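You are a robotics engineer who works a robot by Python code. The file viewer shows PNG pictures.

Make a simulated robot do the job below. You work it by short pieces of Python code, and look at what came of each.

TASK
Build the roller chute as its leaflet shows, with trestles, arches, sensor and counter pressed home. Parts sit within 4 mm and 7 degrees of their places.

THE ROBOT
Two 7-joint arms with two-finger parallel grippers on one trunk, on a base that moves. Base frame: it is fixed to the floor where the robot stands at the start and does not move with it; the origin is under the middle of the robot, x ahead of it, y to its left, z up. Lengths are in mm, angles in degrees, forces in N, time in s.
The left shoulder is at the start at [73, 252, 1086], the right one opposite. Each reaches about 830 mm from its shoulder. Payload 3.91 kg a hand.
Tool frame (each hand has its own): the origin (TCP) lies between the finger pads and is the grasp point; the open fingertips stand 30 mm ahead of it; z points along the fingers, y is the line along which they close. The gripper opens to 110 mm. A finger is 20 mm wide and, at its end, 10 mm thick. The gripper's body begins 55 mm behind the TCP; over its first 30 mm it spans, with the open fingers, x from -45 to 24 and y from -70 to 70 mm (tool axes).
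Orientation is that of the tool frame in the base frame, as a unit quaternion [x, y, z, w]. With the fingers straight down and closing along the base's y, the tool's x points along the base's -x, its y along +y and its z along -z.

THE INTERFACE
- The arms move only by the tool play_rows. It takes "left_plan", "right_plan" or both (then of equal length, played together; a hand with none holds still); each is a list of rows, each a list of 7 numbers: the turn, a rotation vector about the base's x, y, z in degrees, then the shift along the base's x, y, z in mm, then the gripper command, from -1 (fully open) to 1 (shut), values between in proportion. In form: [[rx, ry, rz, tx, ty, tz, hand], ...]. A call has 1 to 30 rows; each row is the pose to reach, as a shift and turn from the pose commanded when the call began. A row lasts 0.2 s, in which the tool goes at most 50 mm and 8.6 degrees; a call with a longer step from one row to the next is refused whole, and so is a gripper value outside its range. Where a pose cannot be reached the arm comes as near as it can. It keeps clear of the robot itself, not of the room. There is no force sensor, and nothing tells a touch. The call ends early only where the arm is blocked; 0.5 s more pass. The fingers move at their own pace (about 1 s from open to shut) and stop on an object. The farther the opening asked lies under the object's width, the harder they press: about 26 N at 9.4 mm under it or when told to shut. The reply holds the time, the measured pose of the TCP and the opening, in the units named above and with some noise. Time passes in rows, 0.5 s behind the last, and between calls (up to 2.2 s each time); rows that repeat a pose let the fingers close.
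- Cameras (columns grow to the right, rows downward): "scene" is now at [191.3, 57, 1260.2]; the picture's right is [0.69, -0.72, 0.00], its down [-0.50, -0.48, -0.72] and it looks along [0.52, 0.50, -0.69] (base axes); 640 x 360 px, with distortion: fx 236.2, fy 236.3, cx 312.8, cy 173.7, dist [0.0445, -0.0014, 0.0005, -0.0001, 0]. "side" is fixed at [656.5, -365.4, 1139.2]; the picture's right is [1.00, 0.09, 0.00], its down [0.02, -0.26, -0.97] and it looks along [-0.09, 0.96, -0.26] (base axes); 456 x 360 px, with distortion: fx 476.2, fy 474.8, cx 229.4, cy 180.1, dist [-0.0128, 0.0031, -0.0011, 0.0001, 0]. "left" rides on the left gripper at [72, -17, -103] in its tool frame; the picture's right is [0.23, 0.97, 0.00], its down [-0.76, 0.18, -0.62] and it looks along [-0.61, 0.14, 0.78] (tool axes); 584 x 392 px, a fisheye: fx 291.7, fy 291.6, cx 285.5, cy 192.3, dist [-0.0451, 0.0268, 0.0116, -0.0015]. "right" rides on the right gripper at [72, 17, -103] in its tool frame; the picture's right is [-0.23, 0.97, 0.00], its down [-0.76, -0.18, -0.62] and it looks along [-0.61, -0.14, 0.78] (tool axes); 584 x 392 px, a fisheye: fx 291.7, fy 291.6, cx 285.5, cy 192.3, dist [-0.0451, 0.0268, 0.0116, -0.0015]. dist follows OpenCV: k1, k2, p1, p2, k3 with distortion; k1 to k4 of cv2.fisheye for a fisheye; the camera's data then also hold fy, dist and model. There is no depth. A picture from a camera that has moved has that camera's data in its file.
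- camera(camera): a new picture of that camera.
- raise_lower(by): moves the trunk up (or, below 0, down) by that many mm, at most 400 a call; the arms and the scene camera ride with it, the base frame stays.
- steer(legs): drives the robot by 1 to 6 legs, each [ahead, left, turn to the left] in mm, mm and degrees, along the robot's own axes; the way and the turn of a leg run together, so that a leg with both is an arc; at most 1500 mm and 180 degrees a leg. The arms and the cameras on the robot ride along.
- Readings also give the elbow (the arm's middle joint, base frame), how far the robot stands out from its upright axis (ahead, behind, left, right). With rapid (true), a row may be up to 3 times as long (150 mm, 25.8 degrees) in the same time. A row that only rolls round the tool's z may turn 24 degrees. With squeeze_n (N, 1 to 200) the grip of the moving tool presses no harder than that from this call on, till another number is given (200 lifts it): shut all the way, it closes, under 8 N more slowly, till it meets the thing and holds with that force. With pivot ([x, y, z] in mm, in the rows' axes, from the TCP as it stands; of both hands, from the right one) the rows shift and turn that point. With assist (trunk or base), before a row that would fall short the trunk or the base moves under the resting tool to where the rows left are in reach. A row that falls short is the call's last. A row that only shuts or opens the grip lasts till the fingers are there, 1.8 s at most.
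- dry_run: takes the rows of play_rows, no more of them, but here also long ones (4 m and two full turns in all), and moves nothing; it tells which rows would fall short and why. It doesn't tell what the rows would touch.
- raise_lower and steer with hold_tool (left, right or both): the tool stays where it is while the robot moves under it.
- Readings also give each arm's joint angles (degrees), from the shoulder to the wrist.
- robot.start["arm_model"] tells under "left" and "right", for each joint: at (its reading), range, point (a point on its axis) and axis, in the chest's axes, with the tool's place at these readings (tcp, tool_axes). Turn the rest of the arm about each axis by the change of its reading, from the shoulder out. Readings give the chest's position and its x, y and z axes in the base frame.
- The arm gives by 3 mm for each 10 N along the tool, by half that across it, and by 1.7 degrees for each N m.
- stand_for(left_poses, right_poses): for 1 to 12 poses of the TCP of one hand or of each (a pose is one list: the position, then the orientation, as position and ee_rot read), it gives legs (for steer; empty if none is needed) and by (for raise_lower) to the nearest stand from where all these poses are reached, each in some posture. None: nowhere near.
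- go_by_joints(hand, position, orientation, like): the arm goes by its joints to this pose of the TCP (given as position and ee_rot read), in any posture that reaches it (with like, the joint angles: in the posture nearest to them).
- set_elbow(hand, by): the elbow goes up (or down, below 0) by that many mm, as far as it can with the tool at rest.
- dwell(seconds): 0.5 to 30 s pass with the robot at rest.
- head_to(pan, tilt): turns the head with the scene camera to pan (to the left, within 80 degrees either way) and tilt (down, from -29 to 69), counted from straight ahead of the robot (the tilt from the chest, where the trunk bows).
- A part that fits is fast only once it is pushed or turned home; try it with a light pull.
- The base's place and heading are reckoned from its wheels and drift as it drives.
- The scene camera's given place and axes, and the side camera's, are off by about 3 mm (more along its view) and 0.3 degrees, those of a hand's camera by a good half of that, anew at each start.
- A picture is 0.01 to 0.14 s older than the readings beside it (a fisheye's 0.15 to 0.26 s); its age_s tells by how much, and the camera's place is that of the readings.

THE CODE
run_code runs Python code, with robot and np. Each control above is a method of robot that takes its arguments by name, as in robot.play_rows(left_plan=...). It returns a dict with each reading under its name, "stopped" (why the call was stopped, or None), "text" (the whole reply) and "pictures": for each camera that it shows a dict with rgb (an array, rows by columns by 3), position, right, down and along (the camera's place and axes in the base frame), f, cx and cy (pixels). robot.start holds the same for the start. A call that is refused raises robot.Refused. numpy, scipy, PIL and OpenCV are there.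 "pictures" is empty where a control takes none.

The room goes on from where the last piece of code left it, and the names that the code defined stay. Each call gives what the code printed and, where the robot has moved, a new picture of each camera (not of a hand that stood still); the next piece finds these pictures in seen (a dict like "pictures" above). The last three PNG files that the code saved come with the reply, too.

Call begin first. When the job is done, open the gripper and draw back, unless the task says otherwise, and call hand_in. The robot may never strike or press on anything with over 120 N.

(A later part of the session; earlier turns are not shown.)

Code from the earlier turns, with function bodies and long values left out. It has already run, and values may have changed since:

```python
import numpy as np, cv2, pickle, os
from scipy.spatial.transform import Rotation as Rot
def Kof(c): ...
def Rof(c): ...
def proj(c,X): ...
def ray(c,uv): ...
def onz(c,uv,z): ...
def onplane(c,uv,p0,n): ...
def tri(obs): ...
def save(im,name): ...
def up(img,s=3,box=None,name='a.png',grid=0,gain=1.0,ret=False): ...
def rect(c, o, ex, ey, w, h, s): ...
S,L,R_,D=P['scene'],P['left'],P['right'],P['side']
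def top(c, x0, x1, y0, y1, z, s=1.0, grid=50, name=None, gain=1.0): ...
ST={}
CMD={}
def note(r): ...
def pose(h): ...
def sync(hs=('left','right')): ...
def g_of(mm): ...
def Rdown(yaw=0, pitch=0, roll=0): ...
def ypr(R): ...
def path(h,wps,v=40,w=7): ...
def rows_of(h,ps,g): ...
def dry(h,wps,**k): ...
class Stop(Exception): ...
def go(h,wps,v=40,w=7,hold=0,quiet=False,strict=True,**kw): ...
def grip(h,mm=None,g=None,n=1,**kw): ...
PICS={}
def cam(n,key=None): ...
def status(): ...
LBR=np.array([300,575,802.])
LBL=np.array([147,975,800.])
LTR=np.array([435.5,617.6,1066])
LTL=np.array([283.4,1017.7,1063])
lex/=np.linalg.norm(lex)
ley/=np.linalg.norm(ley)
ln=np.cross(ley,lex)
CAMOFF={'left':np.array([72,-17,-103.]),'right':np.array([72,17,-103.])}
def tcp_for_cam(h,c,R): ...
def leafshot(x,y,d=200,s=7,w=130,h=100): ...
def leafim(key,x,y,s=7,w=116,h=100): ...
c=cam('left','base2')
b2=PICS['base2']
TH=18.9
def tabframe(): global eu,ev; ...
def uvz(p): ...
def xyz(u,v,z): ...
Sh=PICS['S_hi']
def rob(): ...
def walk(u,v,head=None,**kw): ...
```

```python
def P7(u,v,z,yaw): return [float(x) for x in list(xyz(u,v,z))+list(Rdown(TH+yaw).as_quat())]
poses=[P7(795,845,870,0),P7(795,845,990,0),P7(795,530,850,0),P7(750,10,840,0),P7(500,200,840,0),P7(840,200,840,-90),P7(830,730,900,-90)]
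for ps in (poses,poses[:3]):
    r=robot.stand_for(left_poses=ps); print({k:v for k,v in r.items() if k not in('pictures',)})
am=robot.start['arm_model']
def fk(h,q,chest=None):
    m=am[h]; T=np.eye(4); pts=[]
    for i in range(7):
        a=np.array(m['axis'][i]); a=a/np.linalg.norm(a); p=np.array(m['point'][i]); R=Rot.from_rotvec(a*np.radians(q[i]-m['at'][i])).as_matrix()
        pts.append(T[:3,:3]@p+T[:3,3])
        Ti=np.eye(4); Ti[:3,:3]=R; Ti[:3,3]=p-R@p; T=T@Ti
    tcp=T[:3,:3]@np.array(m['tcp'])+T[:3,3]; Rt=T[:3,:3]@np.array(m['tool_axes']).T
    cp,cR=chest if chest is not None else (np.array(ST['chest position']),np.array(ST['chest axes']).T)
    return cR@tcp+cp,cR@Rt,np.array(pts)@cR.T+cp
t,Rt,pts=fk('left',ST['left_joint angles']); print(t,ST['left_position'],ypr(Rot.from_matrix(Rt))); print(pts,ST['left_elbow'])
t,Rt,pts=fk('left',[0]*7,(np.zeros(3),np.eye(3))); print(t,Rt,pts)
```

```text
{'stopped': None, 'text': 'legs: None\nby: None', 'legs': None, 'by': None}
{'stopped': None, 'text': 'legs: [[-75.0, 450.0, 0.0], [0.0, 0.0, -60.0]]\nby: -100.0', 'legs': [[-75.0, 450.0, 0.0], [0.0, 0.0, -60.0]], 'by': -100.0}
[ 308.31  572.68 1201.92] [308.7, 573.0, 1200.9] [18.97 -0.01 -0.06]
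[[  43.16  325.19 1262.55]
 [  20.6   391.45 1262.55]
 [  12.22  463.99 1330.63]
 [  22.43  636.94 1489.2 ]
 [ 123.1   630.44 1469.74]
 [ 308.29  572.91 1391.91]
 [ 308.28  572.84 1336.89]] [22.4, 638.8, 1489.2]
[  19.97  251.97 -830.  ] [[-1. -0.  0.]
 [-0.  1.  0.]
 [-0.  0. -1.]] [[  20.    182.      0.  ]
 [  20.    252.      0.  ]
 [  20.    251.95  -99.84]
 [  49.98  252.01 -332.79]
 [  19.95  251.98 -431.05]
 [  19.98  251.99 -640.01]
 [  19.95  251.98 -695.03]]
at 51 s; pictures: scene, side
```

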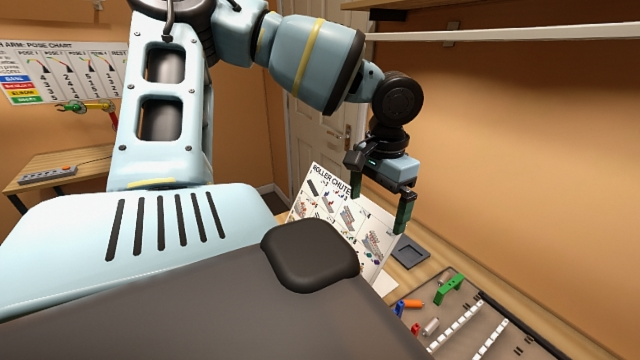

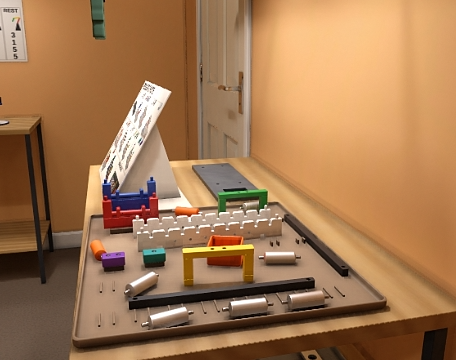

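```python
sync()
walk(60,400,TH)
r=note(robot.steer(legs=[[0,0,-60]])); sync(); print(r['stopped'],uvz(rob()[0]),rob()[1])
walk(120,400,rob()[1])
note(robot.head_to(pan=65,tilt=45))
status()
```

```text
walk [[-83.37671771876096, 286.9475062932842, 0]] None -> [ 58.95 398.17   0.  ] 18.9
None [ 59.83 397.66   0.  ] -41.2
walk [[27.961736041439888, 53.32474683522458, 0]] None -> [123.74 401.25   0.  ] -41.2
stopped None
time_s 59.1
left_position [453.3, 449.5, 1200.6]
left_ee_rot [0.35, 0.937, 0.0, -0.001]
left_opening 109.9
left_joint angles [-6.6, 134.4, 16.5, 121.9, 128.1, -68.1, 36.2]
left_elbow [362.9, 728.5, 1486.7]
right_position [-23.0, -15.2, 1230.2]
right_ee_rot [0.351, 0.936, -0.001, 0.0]
right_opening 109.9
right_joint angles [113.8, 73.9, -76.7, 128.9, -66.2, 109.8, -120.3]
right_elbow [-300.0, -81.1, 1303.1]
trunk travel left (down, up) [-517.0, -2.0]
robot x, y, heading [-12.7, 419.8, -41.2]
stands out [382.0, 280.0, 564.0, 633.0]
chest position [-28.6, 430.8, 1264.7]
chest axes [[0.7474, -0.6556, -0.1076], [0.6594, 0.7518, 0.0], [0.0809, -0.0709, 0.9942]]
head pan, tilt [64.9, 45.0]
left joints allow a turn about the tool's z of [220.0, -140.0]
left hand out of reach, approached as far as the arm can row 3 (row 3: the arm is stretched; short by 30.0 mm and 0.0 degrees)
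right joints allow a turn about the tool's z of [290.0, -50.0]
stopped in leg 2 the robot was blocked (the scanner: something stands in the base's way); the commanded pose is now the measured one
at 59 s; pictures: scene, right, left, side
```

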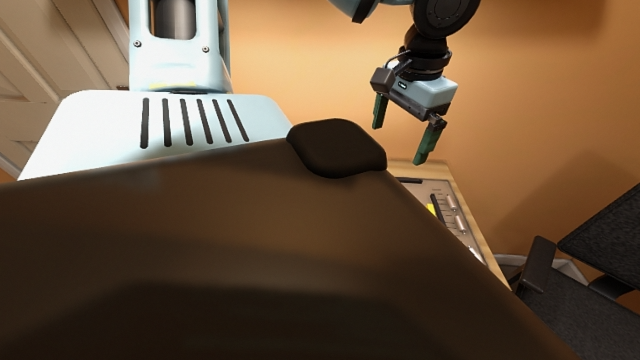

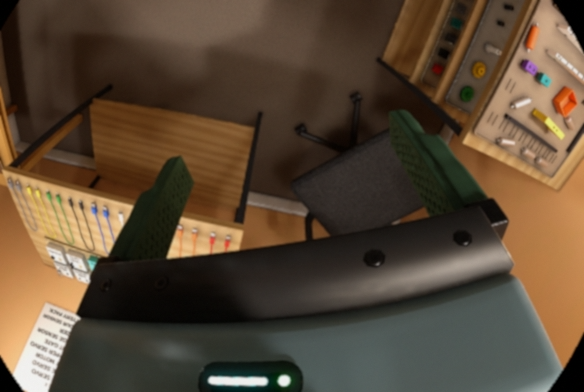

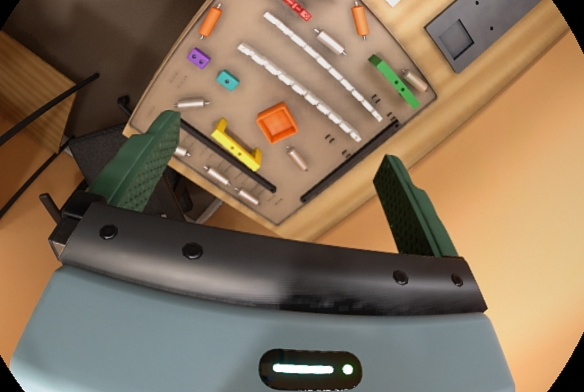

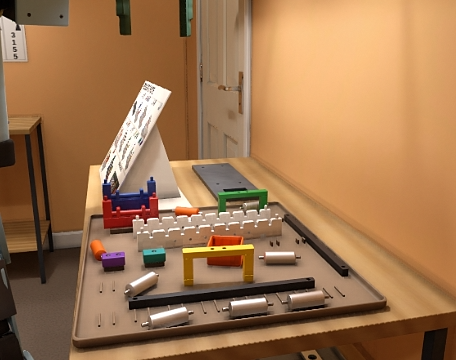

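```python
def note(r):
    for k in list(ST):
        if k.startswith('stopped') or 'reach' in k: del ST[k]
    for k,v in r.items():
        if k not in('pictures','text'): ST[k]=v
    return r
go('left',[(xyz(600,220,1200),Rdown(TH))])
r=note(robot.raise_lower(by=-90)); sync()
def arm(h='left'):
    t,Rt,pts=fk(h,ST[h+'_joint angles']); print('q',ST[h+'_joint angles'],'sh',uvz(pts[1]),'el',uvz(pts[3]),'wr',uvz(pts[5]),'tcp',uvz(pose(h)[0]))
arm(); print(ST['chest position'],ST['stands out'])
for tg in [[(795,300,980,0),(795,845,980,0),(795,845,860,0)],[(750,10,900,0),(750,10,835,0)],[(500,200,835,0)],[(840,200,900,90),(840,200,835,90)],[(840,200,900,-90),(840,200,835,-90)],[(795,300,980,0),(830,730,980,90),(830,730,890,90)],[(795,300,980,0),(830,730,980,-90),(830,730,890,-90)]]:
    print(tg); dry('left',[(xyz(*t[:3]),Rdown(TH+t[3])) for t in tg])
```

```text
STOPPED stopped in row 5 (left hand): the arm was blocked; the commanded pose is now the measured one [-34.39  33.91   7.5 ] 39.644242554015214
time_s: 60.5
left_position: [462.0, 436.4, 1207.5]
left_ee_rot: [0.18, 0.984, -0.003, 0.008]
left_opening: 109.9
left_joint angles: [-9.2, 134.1, 20.4, 118.6, 127.3, -69.8, 56.8]
left_elbow: [377.9, 719.5, 1482.6]
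right_position: [-24.3, -14.8, 1230.6]
right_ee_rot: [0.351, 0.936, 0.0, 0.001]
right_opening: 109.9
right_joint angles: [114.3, 74.0, -76.1, 129.1, -65.8, 110.1, -120.0]
right_elbow: [-301.4, -78.9, 1305.3]
left joints allow a turn about the tool's z of: [240.0, -120.0]
trunk travel left (down, up): [-514.0, 0.0]
robot x, y, heading: [-12.7, 419.7, -41.2]
stands out: [398.0, 280.0, 562.0, 636.0]
chest position: [-30.2, 430.5, 1262.5]
chest axes: [[0.7468, -0.6548, -0.1166], [0.6594, 0.7518, 0.0017], [0.0866, -0.0781, 0.9932]]
head pan, tilt: [64.9, 45.0]
stopped in row 5 (left hand): the arm was blocked; the commanded pose is now the measured one
Traceback (most recent call last):
  File "code17", line 8, in <module>
    go('left',[(xyz(600,220,1200),Rdown(TH))])
    ~~^^^^^^^^^^^^^^^^^^^^^^^^^^^^^^^^^^^^^^^^
Stop: stopped in row 5 (left hand): the arm was blocked; the commanded pose is now the measured one
at 60 s; pictures: scene, right, left, side
```

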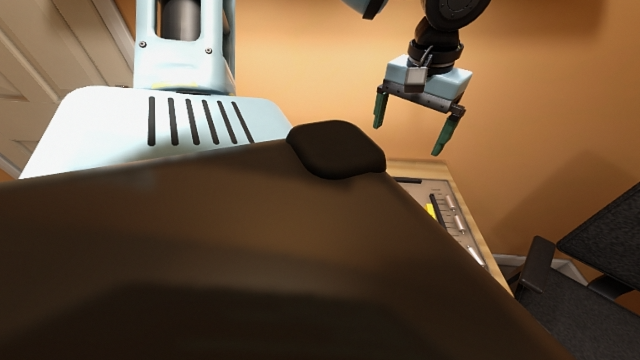

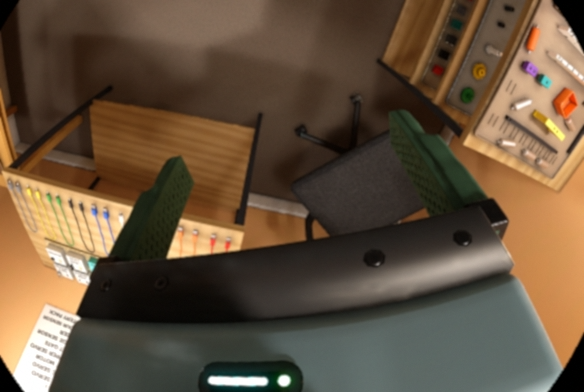

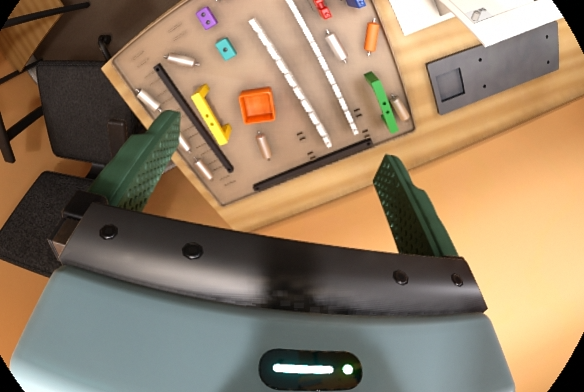

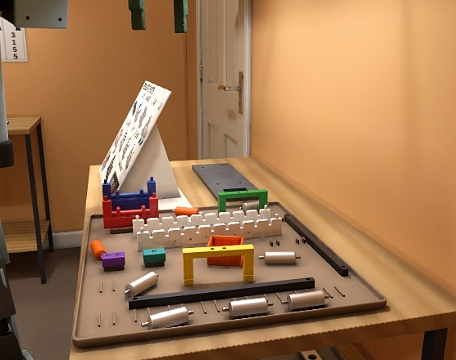

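```python
def arm(h='left'):
    t,Rt,pts=fk(h,ST[h+'_joint angles']); print('q',ST[h+'_joint angles'],'sh',uvz(pts[1]),'el',uvz(pts[3]),'wr',uvz(pts[5]),'tcp',uvz(pose(h)[0]))
arm()
note(robot.head_to(pan=65,tilt=-5)); c=cam('scene','up1'); up(c,2,None,'a.png',grid=40,gain=1.3)
print(uvz(c['position']))
```

```text
q [-9.2, 134.1, 20.4, 118.6, 127.3, -69.8, 56.8] sh [ 339.34  525.26 1260.6 ] el [ 586.04  560.16 1483.26] wr [ 576.91  263.69 1397.67] tcp [ 578.45  263.22 1207.5 ]
[ 209.76  401.5  1525.1 ]
at 62 s; pictures: scene, side, a.png
```

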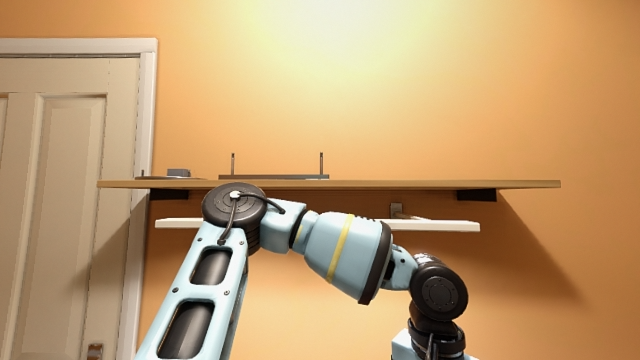

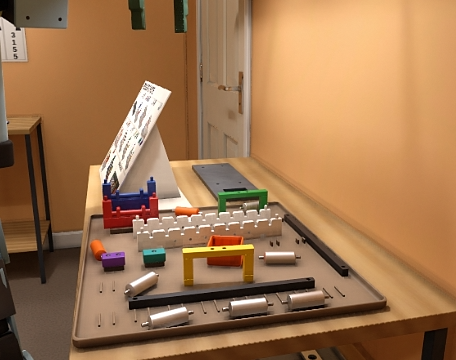

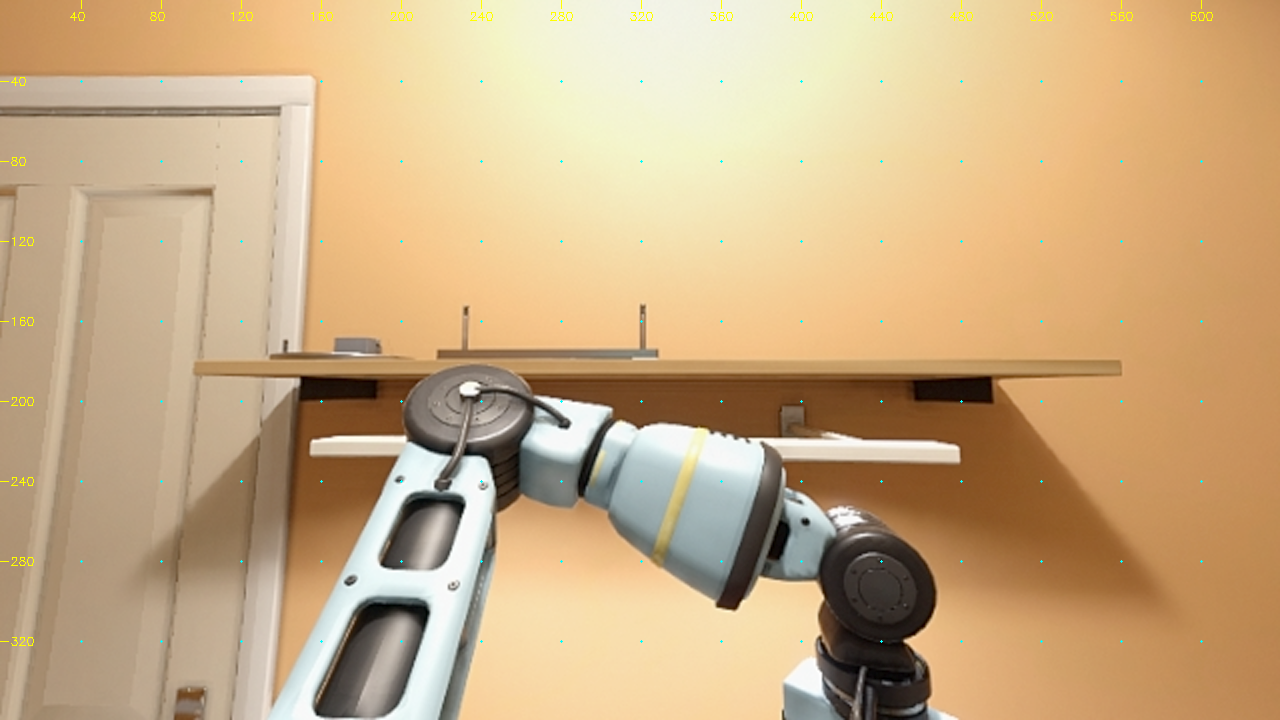

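```python
U1=PICS['up1']
for nm,a,b in [('lamp R',(495,33),(479,227)),('lamp L',(272,35),(155,224.5)),('shelf L',(251,9),(97,183)),('bracket',(484,20),(395,203))]:
    X,e=tri([(Sh,a),(U1,b)]); print(nm,uvz(X),e)
```

```text
lamp R [ 673.13  141.04 1466.73] [1.15, 0.86]
lamp L [ 691.62  771.32 1464.97] [0.53, 0.86]
shelf L [ 824.89 1044.09 1557.06] [0.3, 0.4]
bracket [ 949.97  214.63 1496.9 ] [1.7, 1.1]
at 62 s; pictures: none, as the robot has not moved
```

```python
sync()
walk(50,401,rob()[1]); arm()
r=note(robot.raise_lower(by=-100)); sync(); print(r['stopped']); arm()
p,R=CMD['left']; go('left',[(p+[0,0,-60],R)]); arm()
print(ST['chest position'],ST['stands out'])
```

```text
walk [[-36.55246314379785, -64.1941325768399, 0]] None -> [ 46.8  400.64   0.  ] -41.5
q [-9.1, 134.0, 20.4, 118.6, 127.3, -69.9, 56.7] sh [ 267.76  524.02 1260.16] el [ 514.92  559.55 1482.17] wr [ 505.94  262.96 1397.06] tcp [ 507.    261.37 1207.3 ]
None
q [19.2, 124.5, 20.5, 128.9, 124.1, -77.3, 63.9] sh [ 297.54  474.36 1152.23] el [ 554.5   565.79 1345.29] wr [ 507.55  264.34 1298.26] tcp [ 508.38  260.15 1108.7 ]
left at [ 395.9  409.5 1047.1] ypr [-20.86   0.78  -0.44] err [-0.8 -1.3 -1.6] 0.16 open 109.9
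q [12.9, 123.5, 16.6, 133.5, 115.4, -68.9, 67.9] sh [ 297.3   474.34 1152.29] el [ 568.12  550.5  1332.56] wr [ 506.31  263.56 1236.96] tcp [ 507.2   259.18 1047.1 ]
[-52.0, 367.4, 1160.8] [400.0, 285.0, 605.0, 644.0]
at 66 s; pictures: scene, right, left, side
```

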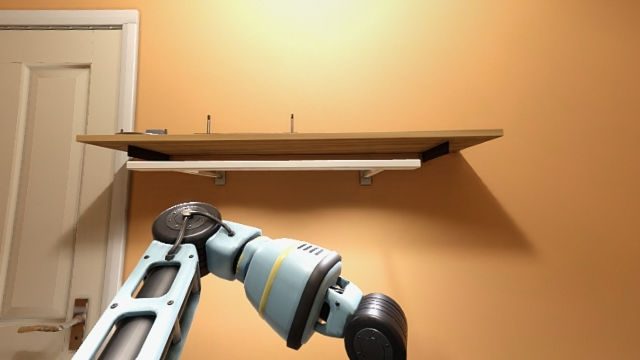

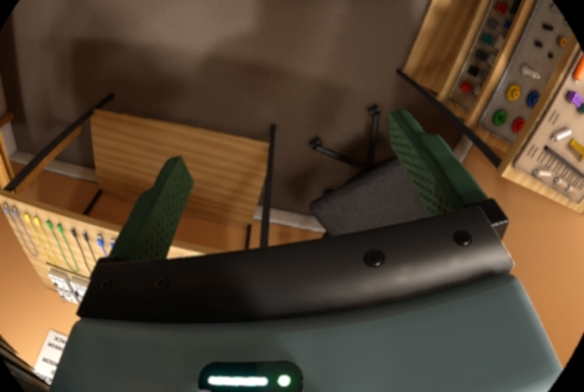

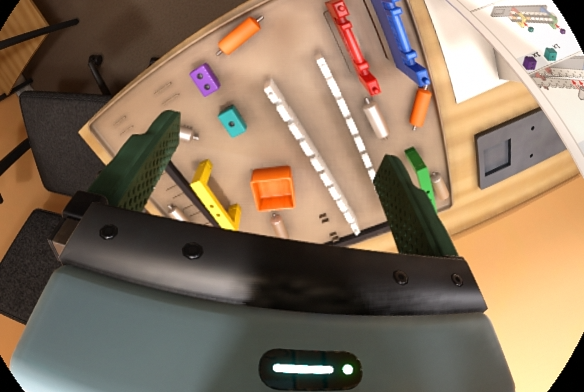

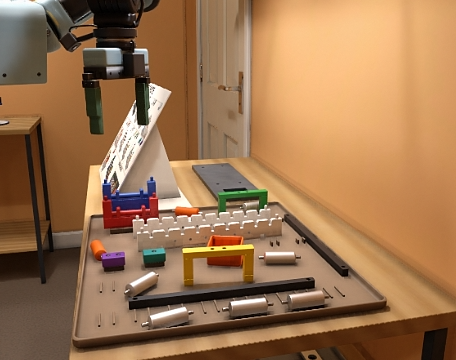

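```python
lib3=r'''
def box_dist(P,c,ax,hs):
    d=np.abs((P-c)@np.array(ax).T)-hs; return np.linalg.norm(np.maximum(d,0),axis=-1)
def obstacles():
    Lc=(LBR+LBL+LTR+LTL)/4
    return {'lamp':(xyz(800,456,1468),[eu,ev,[0,0,1]],np.array([150,325,16])),
            'leaflet':(Lc,[lex,ley,ln],np.array([216,152,4])),
            'stand':((LBR+LBL)/2+np.array([.934,.357,0])*110+[0,0,30],[lex,[.934,.357,0],[0,0,1]],np.array([216,90,35])),
            'wall':(xyz(1045,400,1200),[eu,ev,[0,0,1]],np.array([100,2000,1200]))}
def spheres(sh,el,wr,p,R,h='left'):
    L=[]
    for t in np.linspace(0,1,8): L.append((sh+(el-sh)*t,58,'upper'))
    L.append((el,78,'elbow'))
    for t,r in zip(np.linspace(0,1,8),[60,55,50,60,70,72,50,58]): L.append((el+(wr-el)*t,r,'fore'))
    L.append((p+R.apply([0,0,-130]),48,'flange'))
    for y in(-45,0,45): L.append((p+R.apply([-10,y,-80]),40,'body'))
    L.append((p+R.apply(CAMOFF[h]+[10,0,-15]),35,'cam'))
    for y in(-60,60):
        for z in(-30,0,22): L.append((p+R.apply([0,y,z]),14,'finger'))
    return L
def clear_of(L):
    P=np.array([l[0] for l in L]); r=np.array([l[1] for l in L]); out={}
    for k,(c,ax,hs) in obstacles().items():
        d=box_dist(P,c,ax,hs)-r; i=d.argmin(); out[k]=(round(float(d[i])),L[i][2])
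    return out
def clear(h='left'):
    t,Rt,pts=fk(h,ST[h+'_joint angles']); p,R=pose(h)
    return clear_of(spheres(pts[1],pts[3],pts[5],p,R,h))
def predict(h,ps):
    # least-change IK along poses: guess of elbow places
    q=np.array(ST[h+'_joint angles'],float); rng=np.array(am[h]['range']); out=[]
    for p,R in ps:
        for it in range(6):
            t,Rt,pts=fk(h,q); e=np.r_[p-t,200*(R*Rot.from_matrix(Rt).inv()).as_rotvec()]
            if np.linalg.norm(e)<0.5: break
            J=np.zeros((6,7))
            for i in range(7):
                q2=q.copy(); q2[i]+=0.1; t2,R2,_=fk(h,q2); J[:,i]=np.r_[t2-t,200*Rot.from_matrix(R2@Rt.T).as_rotvec()]/0.1
            q=np.clip(q+J.T@np.linalg.solve(J@J.T+0.02*np.eye(6),e),rng[:,0],rng[:,1])
        t,Rt,pts=fk(h,q); out.append((q.copy(),pts,np.linalg.norm(p-t),clear_of(spheres(pts[1],pts[3],pts[5],p,R,h))))
    return out
def sgo(wps,h='left',v=35,w=7,chunk=5,margin=15,quiet=False,**kw):
    # move in short pieces, looking ahead for the arm's clearance
    ps=path(h,wps,v,w); worst={}
    while ps:
        ch,ps=ps[:chunk],ps[chunk:]
        now=clear(h)
        for q,pts,e,cl in predict(h,ch):
            for k,(d,nm) in cl.items():
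                if d<margin and d<now[k][0]-1: print('would come too near',k,d,nm,'now',now); arm(h); raise Stop('clearance')
        go(h,ch,v=49.9,w=8.5,quiet=True,**kw)
        for k,d in clear(h).items():
            if k not in worst or d[0]<worst[k][0]: worst[k]=d
    if not quiet:
        p,R=pose(h); print('tcp',uvz(p),'ypr',ypr(R)-[TH,0,0],'err',uvz(p-CMD[h][0]),'q',ST[h+'_joint angles'],'min clear',worst)
def T(u,v,z,yaw=0,pitch=0,roll=0): return (xyz(u,v,z),Rdown(TH+yaw,pitch,roll))
'''
open('lib3.py','w').write(lib3); exec(lib3)
print(clear())
sgo([T(570,230,1010,0)]); arm()
walk(124,401,rob()[1]); arm(); print(clear())
note(robot.head_to(pan=50,tilt=35));
```

```text
{'lamp': (67, 'elbow'), 'leaflet': (130, 'finger'), 'stand': (200, 'finger'), 'wall': (299, 'elbow')}
tcp [ 569.86  230.12 1009.3 ] ypr [-0.14 -0.25  0.62] err [-0.14  0.12 -0.7 ] q [2.1, 129.3, 12.4, 120.5, 116.4, -60.9, 95.8] min clear {'lamp': (59, 'elbow'), 'leaflet': (132, 'body'), 'stand': (186, 'finger'), 'wall': (294, 'elbow')}
q [2.1, 129.3, 12.4, 120.5, 116.4, -60.9, 95.8] sh [ 297.49  473.96 1152.28] el [ 572.92  503.26 1339.13] wr [ 570.91  228.46 1198.51] tcp [ 569.86  230.12 1009.3 ]
walk [[37.905390998291466, 67.51114832806671, 0]] None -> [122.23 402.09   0.  ] -41.1
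q [2.1, 129.2, 12.5, 120.5, 116.4, -61.0, 95.7] sh [ 373.93  474.96 1152.93] el [ 649.69  504.8  1339.25] wr [ 647.5   229.67 1199.3 ] tcp [ 646.84  230.51 1008.8 ]
{'lamp': (35, 'elbow'), 'leaflet': (138, 'body'), 'stand': (188, 'finger'), 'wall': (217, 'elbow')}
at 71 s; pictures: scene, right, left, side
```

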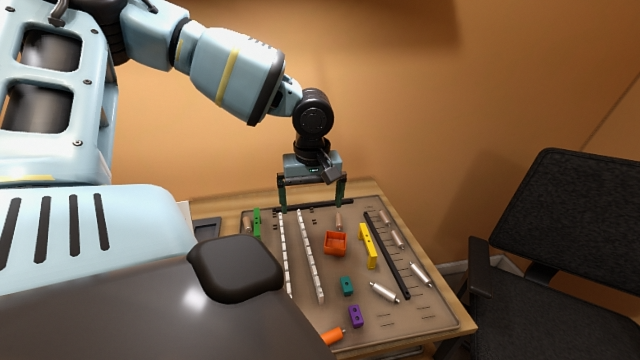

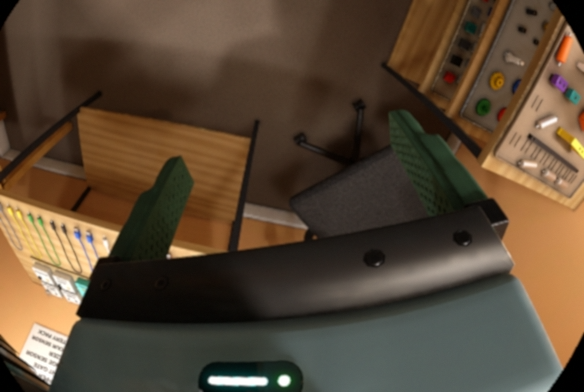

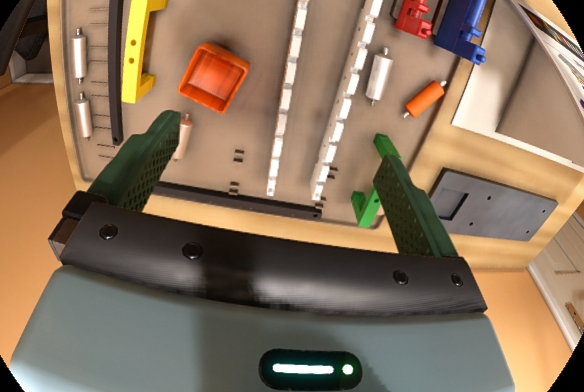

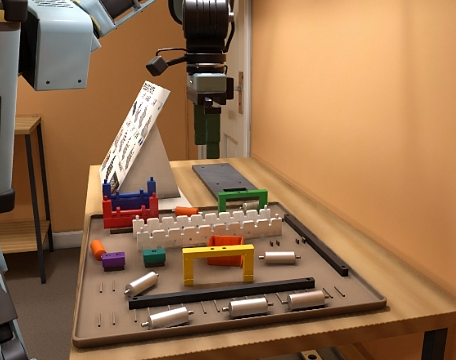

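```python
def shot(key=None,wait=0.6,h='left'):
    note(robot.dwell(seconds=wait))
    c=cam(h); c=dict(c); c['tcp']=np.array(ST[h+'_position']); c['q']=np.array(ST[h+'_ee_rot']); c['open']=ST[h+'_opening']; c['t']=ST['time_s']
    if key: PICS[key]=c
    return c
def mount(c):
    R=Rot.from_quat(c['q']); return R.inv().apply(c['position']-c['tcp']), Rof(c)@R.as_matrix()
views=[T(640,230,960,0),T(560,330,960,0),T(540,200,950,0),T(560,80,950,0),T(700,80,950,0),T(740,200,950,0),T(740,330,960,0)]
for i,w in enumerate(views):
    sgo([w]); c=shot(f'A{i}'); m=mount(c); print(m[0],np.round(m[1][2],4))
save(np.vstack([np.hstack([PICS[f'A{i}']['rgb'][:270] for i in r]) for r in((0,1,2),(3,4,5))]),'a.png')
```

```text
tcp [641.09 231.31 958.8 ] ypr [-0.14 -0.34  0.06] err [ 1.09  1.31 -1.2 ] q [-4.9, 129.8, 11.5, 122.2, 110.4, -53.3, 100.1] min clear {'lamp': (48, 'elbow'), 'leaflet': (123, 'fore'), 'stand': (161, 'finger'), 'wall': (208, 'elbow')}
[  73.19  -17.71 -103.59] [-0.61  0.14  0.78]
STOPPED None [ 19.68 -11.    -0.7 ] 0.3729238997097162
time_s: 74.1
left_position: [442.6, 482.6, 959.3]
left_ee_rot: [-0.163, 0.987, 0.0, -0.003]
left_opening: 109.9
left_joint angles: [13.8, 126.8, -4.7, 143.8, 100.2, -51.0, 112.4]
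left_elbow: [425.9, 727.6, 1335.7]
left hand out of reach, approached as far as the arm can: row 4 (row 4: joint 4 at its end (1 is at the shoulder); short by 21.0 mm and 0.0 degrees)
right_position: [-18.8, -13.5, 1130.1]
right_ee_rot: [0.35, 0.937, 0.001, 0.0]
right_opening: 109.9
right_joint angles: [118.1, 77.7, -52.3, 137.7, -57.5, 115.3, -112.5]
right_elbow: [-273.3, -109.0, 1176.5]
left joints allow a turn about the tool's z of: [280.0, -60.0]
trunk travel left (down, up): [-415.0, 100.0]
robot x, y, heading: [-14.4, 420.0, -41.1]
stands out: [365.0, 285.0, 601.0, 644.0]
chest position: [20.5, 392.6, 1159.3]
chest axes: [[0.6801, -0.5949, -0.4284], [0.6584, 0.7527, -0.0001], [0.3225, -0.282, 0.9036]]
head pan, tilt: [50.1, 35.0]
Traceback (most recent call last):
  File "code22", line 11, in <module>
    sgo([w]); c=shot(f'A{i}'); m=mount(c); print(m[0],np.round(m[1][2],4))
    ~~~^^^^^
Stop: None
at 74 s; pictures: scene, left, side
```

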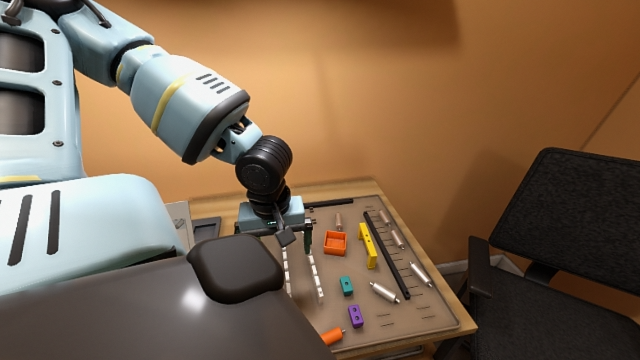

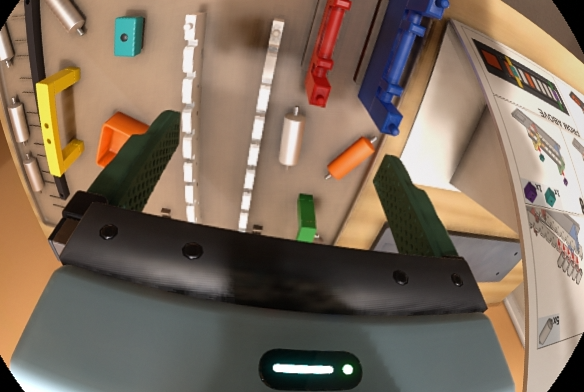

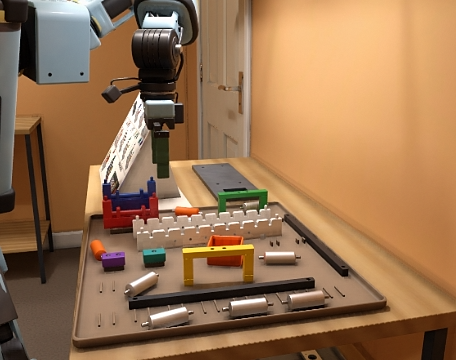

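```python
c=shot('A1'); m=mount(c); print(m[0],np.round(m[1][2],4))
views=[T(540,200,950,0),T(560,80,950,0),T(700,80,950,0),T(740,200,950,0),T(740,330,960,0)]
for i,w in enumerate(views):
    sgo([w]); c=shot(f'A{i+2}'); m=mount(c); print(m[0],np.round(m[1][2],4))
save(np.vstack([np.hstack([PICS[f'A{i}']['rgb'][:270] for i in r]) for r in((0,2,3),(4,5,6))]),'a.png')
```

```text
[  74.11  -17.29 -103.18] [-0.61  0.14  0.78]
tcp [538.69 199.89 951.3 ] ypr [0.33 0.08 0.45] err [-1.31 -0.11  1.3 ] q [-17.3, 136.0, 30.4, 130.9, 103.6, -54.0, 125.3] min clear {'lamp': (57, 'elbow'), 'leaflet': (132, 'upper'), 'stand': (184, 'finger'), 'wall': (209, 'elbow')}
[  72.28  -16.83 -102.77] [-0.61  0.14  0.78]
tcp [557.2   80.77 950.4 ] ypr [0.21 0.36 0.06] err [-2.8   0.77  0.4 ] q [-41.2, 140.9, 55.6, 105.5, 103.5, -68.0, 118.5] min clear {'lamp': (123, 'elbow'), 'leaflet': (104, 'upper'), 'stand': (254, 'upper'), 'wall': (200, 'elbow')}
[  71.31  -18.01 -103.24] [-0.61  0.14  0.78]
tcp [699.45  81.   951.2 ] ypr [0.21 0.36 0.06] err [-0.55  1.    1.2 ] q [-44.4, 134.1, 55.7, 85.7, 105.9, -72.5, 93.4] min clear {'lamp': (149, 'elbow'), 'leaflet': (82, 'upper'), 'stand': (248, 'upper'), 'wall': (178, 'fore')}
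[  72.88  -17.68 -103.62] [-0.61  0.14  0.78]
tcp [739.47 200.06 950.7 ] ypr [ 0.21  0.41 -0.3 ] err [-0.53  0.06  0.7 ] q [-35.1, 113.5, 49.3, 100.5, 98.8, -75.2, 89.1] min clear {'lamp': (161, 'elbow'), 'leaflet': (69, 'upper'), 'stand': (200, 'finger'), 'wall': (145, 'fore')}
[  73.22  -17.03 -102.28] [-0.61  0.14  0.78]
tcp [739.67 330.   960.5 ] ypr [ 0.21  0.41 -0.3 ] err [-0.33 -0.    0.5 ] q [-21.7, 85.5, 48.3, 115.8, 87.4, -92.3, 82.7] min clear {'lamp': (234, 'fore'), 'leaflet': (15, 'elbow'), 'stand': (104, 'finger'), 'wall': (148, 'fore')}
[  74.74  -16.93 -101.83] [-0.61  0.14  0.78]
at 84 s; pictures: scene, left, side, a.png
```

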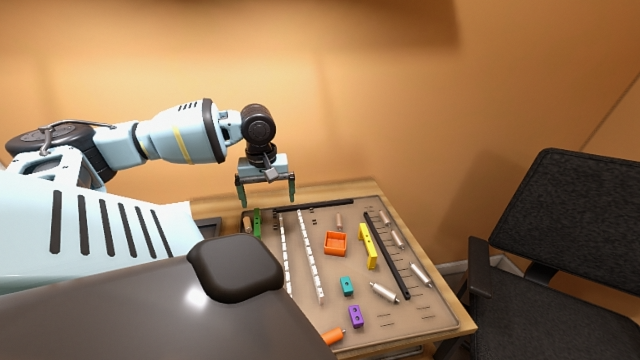

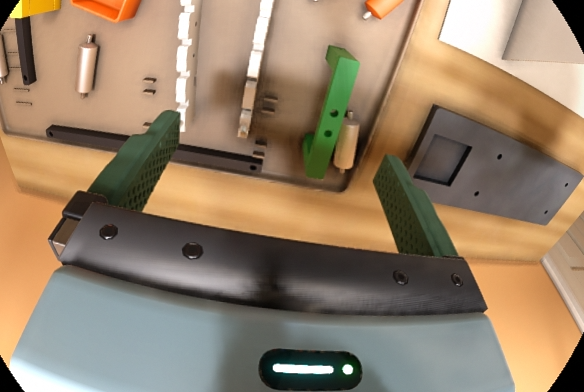

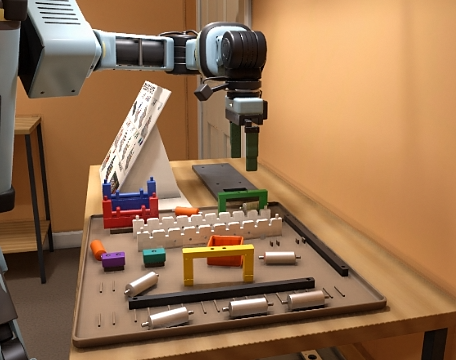

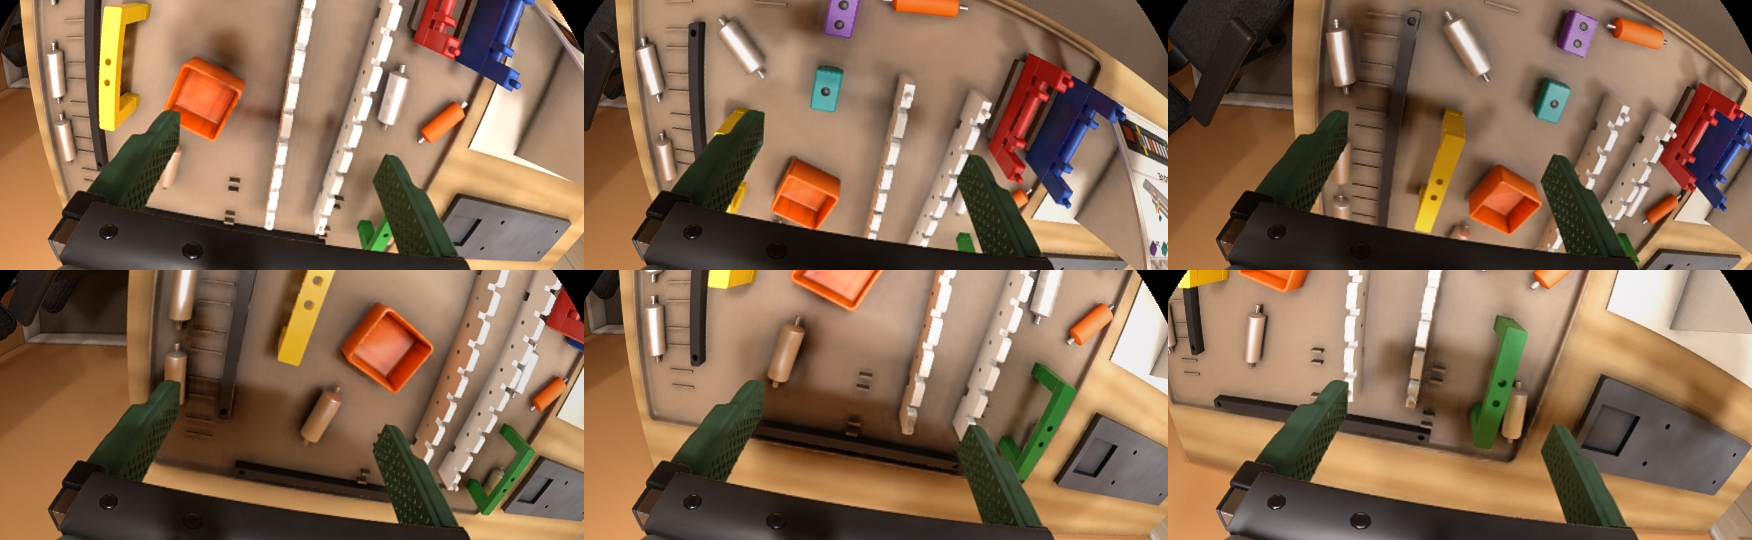

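```python
arm()
r=note(robot.set_elbow(hand='left',by=110)); print(r['stopped']); arm(); print(clear(), uvz(CMD['left'][0]))
lib4=r'''
def elbow_z(h='left'): return ST[h+'_elbow'][2]
def fix_elbow(h='left',lo=45,target=1295):
    cl=clear(h); z=elbow_z(h)
    by=0
    if cl['leaflet'][0]<lo and cl['leaflet'][1] in('elbow','fore','upper') and z<target-15: by=min(target-z,120)
    elif cl['lamp'][0]<25: by=-30
    if by:
        r=note(robot.set_elbow(hand=h,by=float(by))); print('elbow',round(z),'->',round(elbow_z(h)),r['stopped'] or '')
def sgo(wps,h='left',v=35,w=7,chunk=3,margin=15,quiet=False,**kw):
    ps=path(h,wps,v,w); worst={}
    while ps:
        ch,ps=ps[:chunk],ps[chunk:]
        fix_elbow(h)
        for attempt in range(2):
            now=clear(h); bad=None
            for q,pts,e,cl in predict(h,ch):
                for k,(d,nm) in cl.items():
                    if d<margin and d<now[k][0]-1: bad=(k,d,nm)
            if not bad: break
            if attempt==0 and bad[0]=='leaflet': fix_elbow(h,lo=500,target=1330)
            else: print('would come too near',bad,'now',now); arm(h); raise Stop('clearance')
        go(h,ch,v=49.9,w=8.5,quiet=True,**kw)
        for k,d in clear(h).items():
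            if k not in worst or d[0]<worst[k][0]: worst[k]=d
    if not quiet:
        p,R=pose(h); print('tcp',uvz(p),'ypr',ypr(R)-[TH,0,0],'err',uvz(p-CMD[h][0]),'q',ST[h+'_joint angles'],'clear',[(k[:4],)+d for k,d in worst.items() if d[0]<80])
'''
open('lib4.py','w').write(lib4); exec(lib4)
```

```text
q [-21.8, 85.7, 48.2, 115.7, 87.5, -92.3, 82.8] sh [ 374.33  475.44 1153.73] el [ 669.22  631.71 1137.37] wr [ 738.75  331.18 1148.8 ] tcp [739.73 329.56 960.2 ]
None
q [-31.3, 86.2, 56.4, 115.7, 87.8, -91.0, 82.9] sh [ 372.71  476.19 1155.39] el [ 667.71  632.64 1143.25] wr [ 737.05  331.88 1147.66] tcp [737.91 331.03 958.5 ]
{'lamp': (231, 'elbow'), 'leaflet': (19, 'elbow'), 'stand': (101, 'finger'), 'wall': (150, 'fore')} [740. 330. 960.]
at 86 s; pictures: scene, side
```

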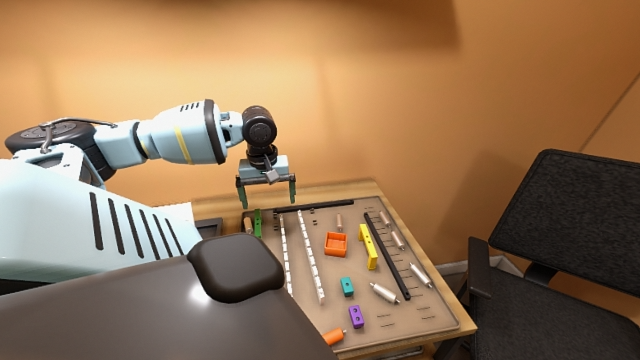

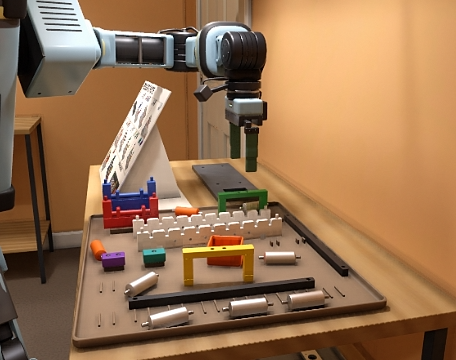

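```python
for w in [T(735,290,960),T(730,240,960),T(725,190,960)]:
    go('left',[w],v=20,quiet=True); arm(); print(clear())
r=note(robot.set_elbow(hand='left',by=100)); print(r['stopped']); arm(); print(clear())
```

```text
q [-32.1, 94.6, 54.2, 113.0, 90.8, -86.4, 87.1] sh [ 373.1   476.15 1155.91] el [ 684.94  595.4  1169.01] wr [ 731.87  290.87 1150.23] tcp [732.9  290.46 960.5 ]
{'lamp': (205, 'elbow'), 'leaflet': (39, 'upper'), 'stand': (126, 'finger'), 'wall': (155, 'fore')}
q [-34.3, 104.7, 53.1, 108.1, 94.7, -81.2, 90.4] sh [ 373.04  476.28 1155.91] el [ 697.43  545.76 1195.66] wr [ 727.19  241.77 1151.01] tcp [728.8  241.45 961.5 ]
{'lamp': (178, 'elbow'), 'leaflet': (57, 'upper'), 'stand': (164, 'finger'), 'wall': (154, 'fore')}
q [-39.8, 114.0, 55.9, 101.6, 97.6, -77.9, 92.2] sh [ 372.1   476.26 1158.16] el [ 701.57  493.05 1211.16] wr [ 721.98  191.1  1150.33] tcp [723.36 190.04 961.  ]
{'lamp': (163, 'elbow'), 'leaflet': (69, 'upper'), 'stand': (208, 'finger'), 'wall': (157, 'fore')}
None
q [-16.6, 130.2, 18.1, 101.8, 116.5, -57.3, 85.4] sh [ 372.82  475.6  1157.68] el [ 671.7   453.84 1305.43] wr [ 722.37  191.24 1151.25] tcp [724.82 191.23 961.5 ]
{'lamp': (69, 'elbow'), 'leaflet': (127, 'upper'), 'stand': (207, 'finger'), 'wall': (165, 'fore')}
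at 91 s; pictures: scene, left, side
```

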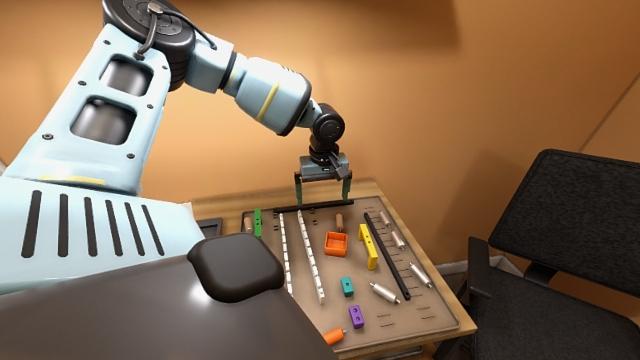

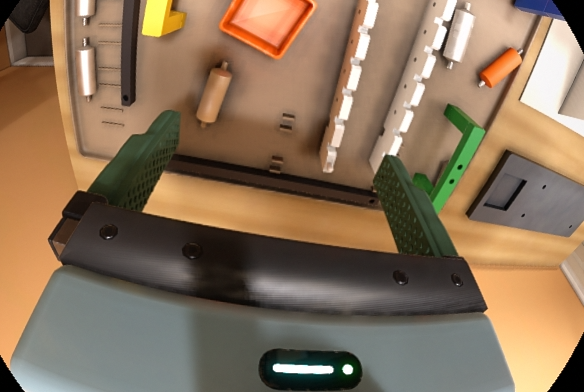

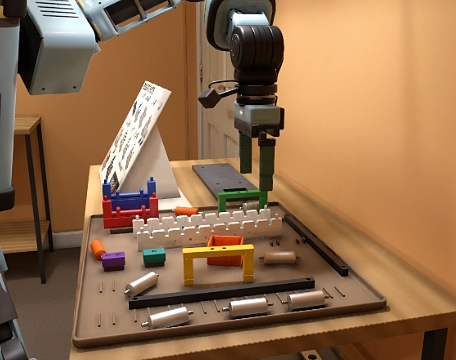

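```python
def swivel(h='left'):
    t,Rt,pts=fk(h,ST[h+'_joint angles']); sh,el,wr=pts[1],pts[3],pts[5]
    a=(wr-sh)/np.linalg.norm(wr-sh); c=sh+a*((el-sh)@a); r=np.linalg.norm(el-c)
    upv=np.array([0,0,1.])-a*a[2]; k=np.linalg.norm(upv); upv/=k; side=np.cross(upv,a)
    return np.degrees(np.arctan2((el-c)@side,(el-c)@upv)),c[2],r*k,el[2]
def fix_elbow(h='left',lo=45,target=1330):
    cl=clear(h); s,cz,r,z=swivel(h); by=0
    want=min(cz+r*np.cos(np.radians(15)),target)
    if (abs(s)>38 or (cl['leaflet'][0]<lo and cl['leaflet'][1] in('elbow','fore','upper'))) and want>z+12: by=min(want-z,120)
    elif cl['lamp'][0]<22: by=-25
    if by:
        rr=note(robot.set_elbow(hand=h,by=float(by))); print('  elbow',round(z),'->',round(elbow_z(h)),'swivel',round(s),'->',round(swivel(h)[0]),rr['stopped'] or '')
print(swivel())
views=[T(660,160,950,-45),T(640,120,950,-90),T(640,230,950,-90),T(520,160,950,-90),T(600,160,950,-135),T(590,160,950,-180),T(590,160,940,-180,-15),T(640,160,940,-90,15),T(620,160,940,-90,-15,0),T(640,160,950,0,0,15),T(640,160,950,0,15,-15),T(640,160,950,45)]
for i,w in enumerate(views):
    sgo([w]); c=shot(f'B{i}'); m=mount(c); print(m[0],np.round(m[1][2],4))
save(np.vstack([np.hstack([PICS[f'B{i}']['rgb'][:270] for i in r]) for r in((0,1,2),(3,4,5),(6,7,8),(9,10,11))]),'a.png')
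```

```text
(np.float64(48.63150911936108), np.float64(1154.2082692949996), np.float64(228.8083336880926), np.float64(1305.427525618677))
  elbow 1305 -> 1331 swivel 49 -> 39 
  elbow 1311 -> 1328 swivel 47 -> 42 
  elbow 1307 -> 1329 swivel 49 -> 41 
tcp [658.48 161.09 950.5 ] ypr [-45.03   0.28   0.3 ] err [-1.52  1.09  0.5 ] q [-19.1, 138.3, 20.5, 108.2, 117.0, -51.2, 51.2] clear [('lamp', 52, 'elbow')]
[  72.26  -18.29 -102.15] [-0.61  0.14  0.78]
  elbow 1295 -> 1332 swivel 52 -> 41 
  elbow 1291 -> 1325 swivel 52 -> 41 
tcp [638.9  120.87 950.3 ] ypr [-89.68   0.28   0.2 ] err [-1.1   0.87  0.3 ] q [-24.3, 142.8, 27.1, 103.8, 118.8, -52.7, 9.0] clear [('lamp', 60, 'elbow')]
[  71.4   -17.76 -102.92] [-0.61  0.14  0.78]
  elbow 1315 -> 1330 swivel 44 -> 39 
  elbow 1309 -> 1328 swivel 51 -> 46 
tcp [638.54 232.19 949.5 ] ypr [-89.68   0.44   0.17] err [-1.46  2.19 -0.5 ] q [-7.5, 130.1, 11.4, 122.8, 107.9, -50.8, 12.6] clear [('lamp', 47, 'elbow')]
[  70.96  -17.51 -104.21] [-0.61  0.14  0.78]
  elbow 1315 -> 1321 swivel 52 -> 49 
tcp [518.47 162.73 950.  ] ypr [-89.68   0.28   0.2 ] err [-1.53  2.73  0.  ] q [-24.5, 141.3, 37.6, 126.0, 104.1, -54.2, 38.6] clear [('lamp', 59, 'elbow')]
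[  71.7   -15.99 -103.51] [-0.61  0.14  0.78]
  elbow 1314 -> 1321 swivel 52 -> 50 
  elbow 1285 -> 1327 swivel 59 -> 47 
  elbow 1291 -> 1327 swivel 56 -> 45 
tcp [599.28 161.07 951.1 ] ypr [-135.05    0.47    0.11] err [-0.72  1.07  1.1 ] q [-20.7, 137.0, 28.4, 116.9, 109.9, -53.4, -25.0] clear [('lamp', 60, 'elbow')]
[  72.33  -18.16 -103.02] [-0.61  0.14  0.78]
  elbow 1314 -> 1331 swivel 49 -> 44 
  elbow 1306 -> 1325 swivel 52 -> 47 
  elbow 1296 -> 1323 swivel 55 -> 47 
tcp [586.6  161.07 951.5 ] ypr [-180.01    0.24    0.08] err [-3.4   1.07  1.5 ] q [-21.3, 137.3, 29.8, 118.1, 109.2, -53.9, -67.6] clear [('lamp', 61, 'elbow')]
[  73.44  -16.62 -103.54] [-0.61  0.14  0.78]
  elbow 1313 -> 1330 swivel 50 -> 45 
tcp [586.51 161.74 939.8 ] ypr [-179.81  -14.85    0.4 ] err [-3.49  1.74 -0.2 ] q [-22.5, 144.8, 29.3, 123.5, 91.7, -56.0, -47.4] clear [('lamp', 46, 'elbow')]
[  74.27  -16.18 -103.93] [-0.61  0.14  0.78]
  elbow 1281 -> 1336 swivel 58 -> 43 
  elbow 1289 -> 1332 swivel 55 -> 43 
  elbow 1302 -> 1330 swivel 52 -> 43 
  elbow 1304 -> 1333 swivel 51 -> 42 
tcp [638.33 160.27 940.5 ] ypr [-89.99  15.48  -0.11] err [-1.67  0.27  0.5 ] q [-14.9, 131.4, 16.5, 119.2, 100.8, -35.4, 18.4] clear [('lamp', 60, 'elbow')]
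[  71.66  -17.54 -102.92] [-0.61  0.14  0.78]
  elbow 1314 -> 1331 swivel 48 -> 42 
  elbow 1310 -> 1325 swivel 47 -> 42 
tcp [618.77 161.79 940.2 ] ypr [-89.95 -14.61  -0.12] err [-1.23  1.79  0.2 ] q [-28.1, 144.1, 29.9, 104.6, 119.9, -66.0, 11.5] clear [('lamp', 64, 'elbow')]
[  70.59  -17.51 -104.65] [-0.61  0.14  0.78]
  elbow 1306 -> 1311 swivel 45 -> 42 
  elbow 1293 -> 1318 swivel 49 -> 41 
  elbow 1298 -> 1313 swivel 48 -> 43 
  elbow 1295 -> 1319 swivel 49 -> 40 
  elbow 1300 -> 1317 swivel 47 -> 42 
tcp [637.73 160.37 951.1 ] ypr [-0.01  0.3  15.09] err [-2.27  0.37  1.1 ] q [-26.0, 144.5, 27.5, 102.0, 122.0, -67.2, 97.4] clear [('lamp', 63, 'elbow')]
[  73.1   -16.68 -104.47] [-0.61  0.14  0.78]
  elbow 1311 -> 1316 swivel 43 -> 41 
  elbow 1308 -> 1326 swivel 51 -> 46 
tcp [638.61 160.18 951.2 ] ypr [  0.31  15.07 -15.13] err [-1.39  0.18  1.2 ] q [-16.0, 132.9, 21.5, 126.1, 75.4, -46.5, 131.6] clear [('lamp', 58, 'elbow')]
[  73.21  -17.69 -102.99] [-0.61  0.14  0.78]
  elbow 1316 -> 1326 swivel 49 -> 46 
  elbow 1316 -> 1324 swivel 49 -> 47 
  elbow 1308 -> 1326 swivel 50 -> 45 
tcp [637.8 161.2 951.1] ypr [45.21  0.38  0.17] err [-2.2  1.2  1.1] q [-20.7, 136.1, 25.4, 111.0, 113.1, -54.5, 146.7] clear [('lamp', 58, 'elbow')]
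[  73.47  -16.73 -102.93] [-0.61  0.14  0.78]
at 154 s; pictures: scene, left, side, a.png
```

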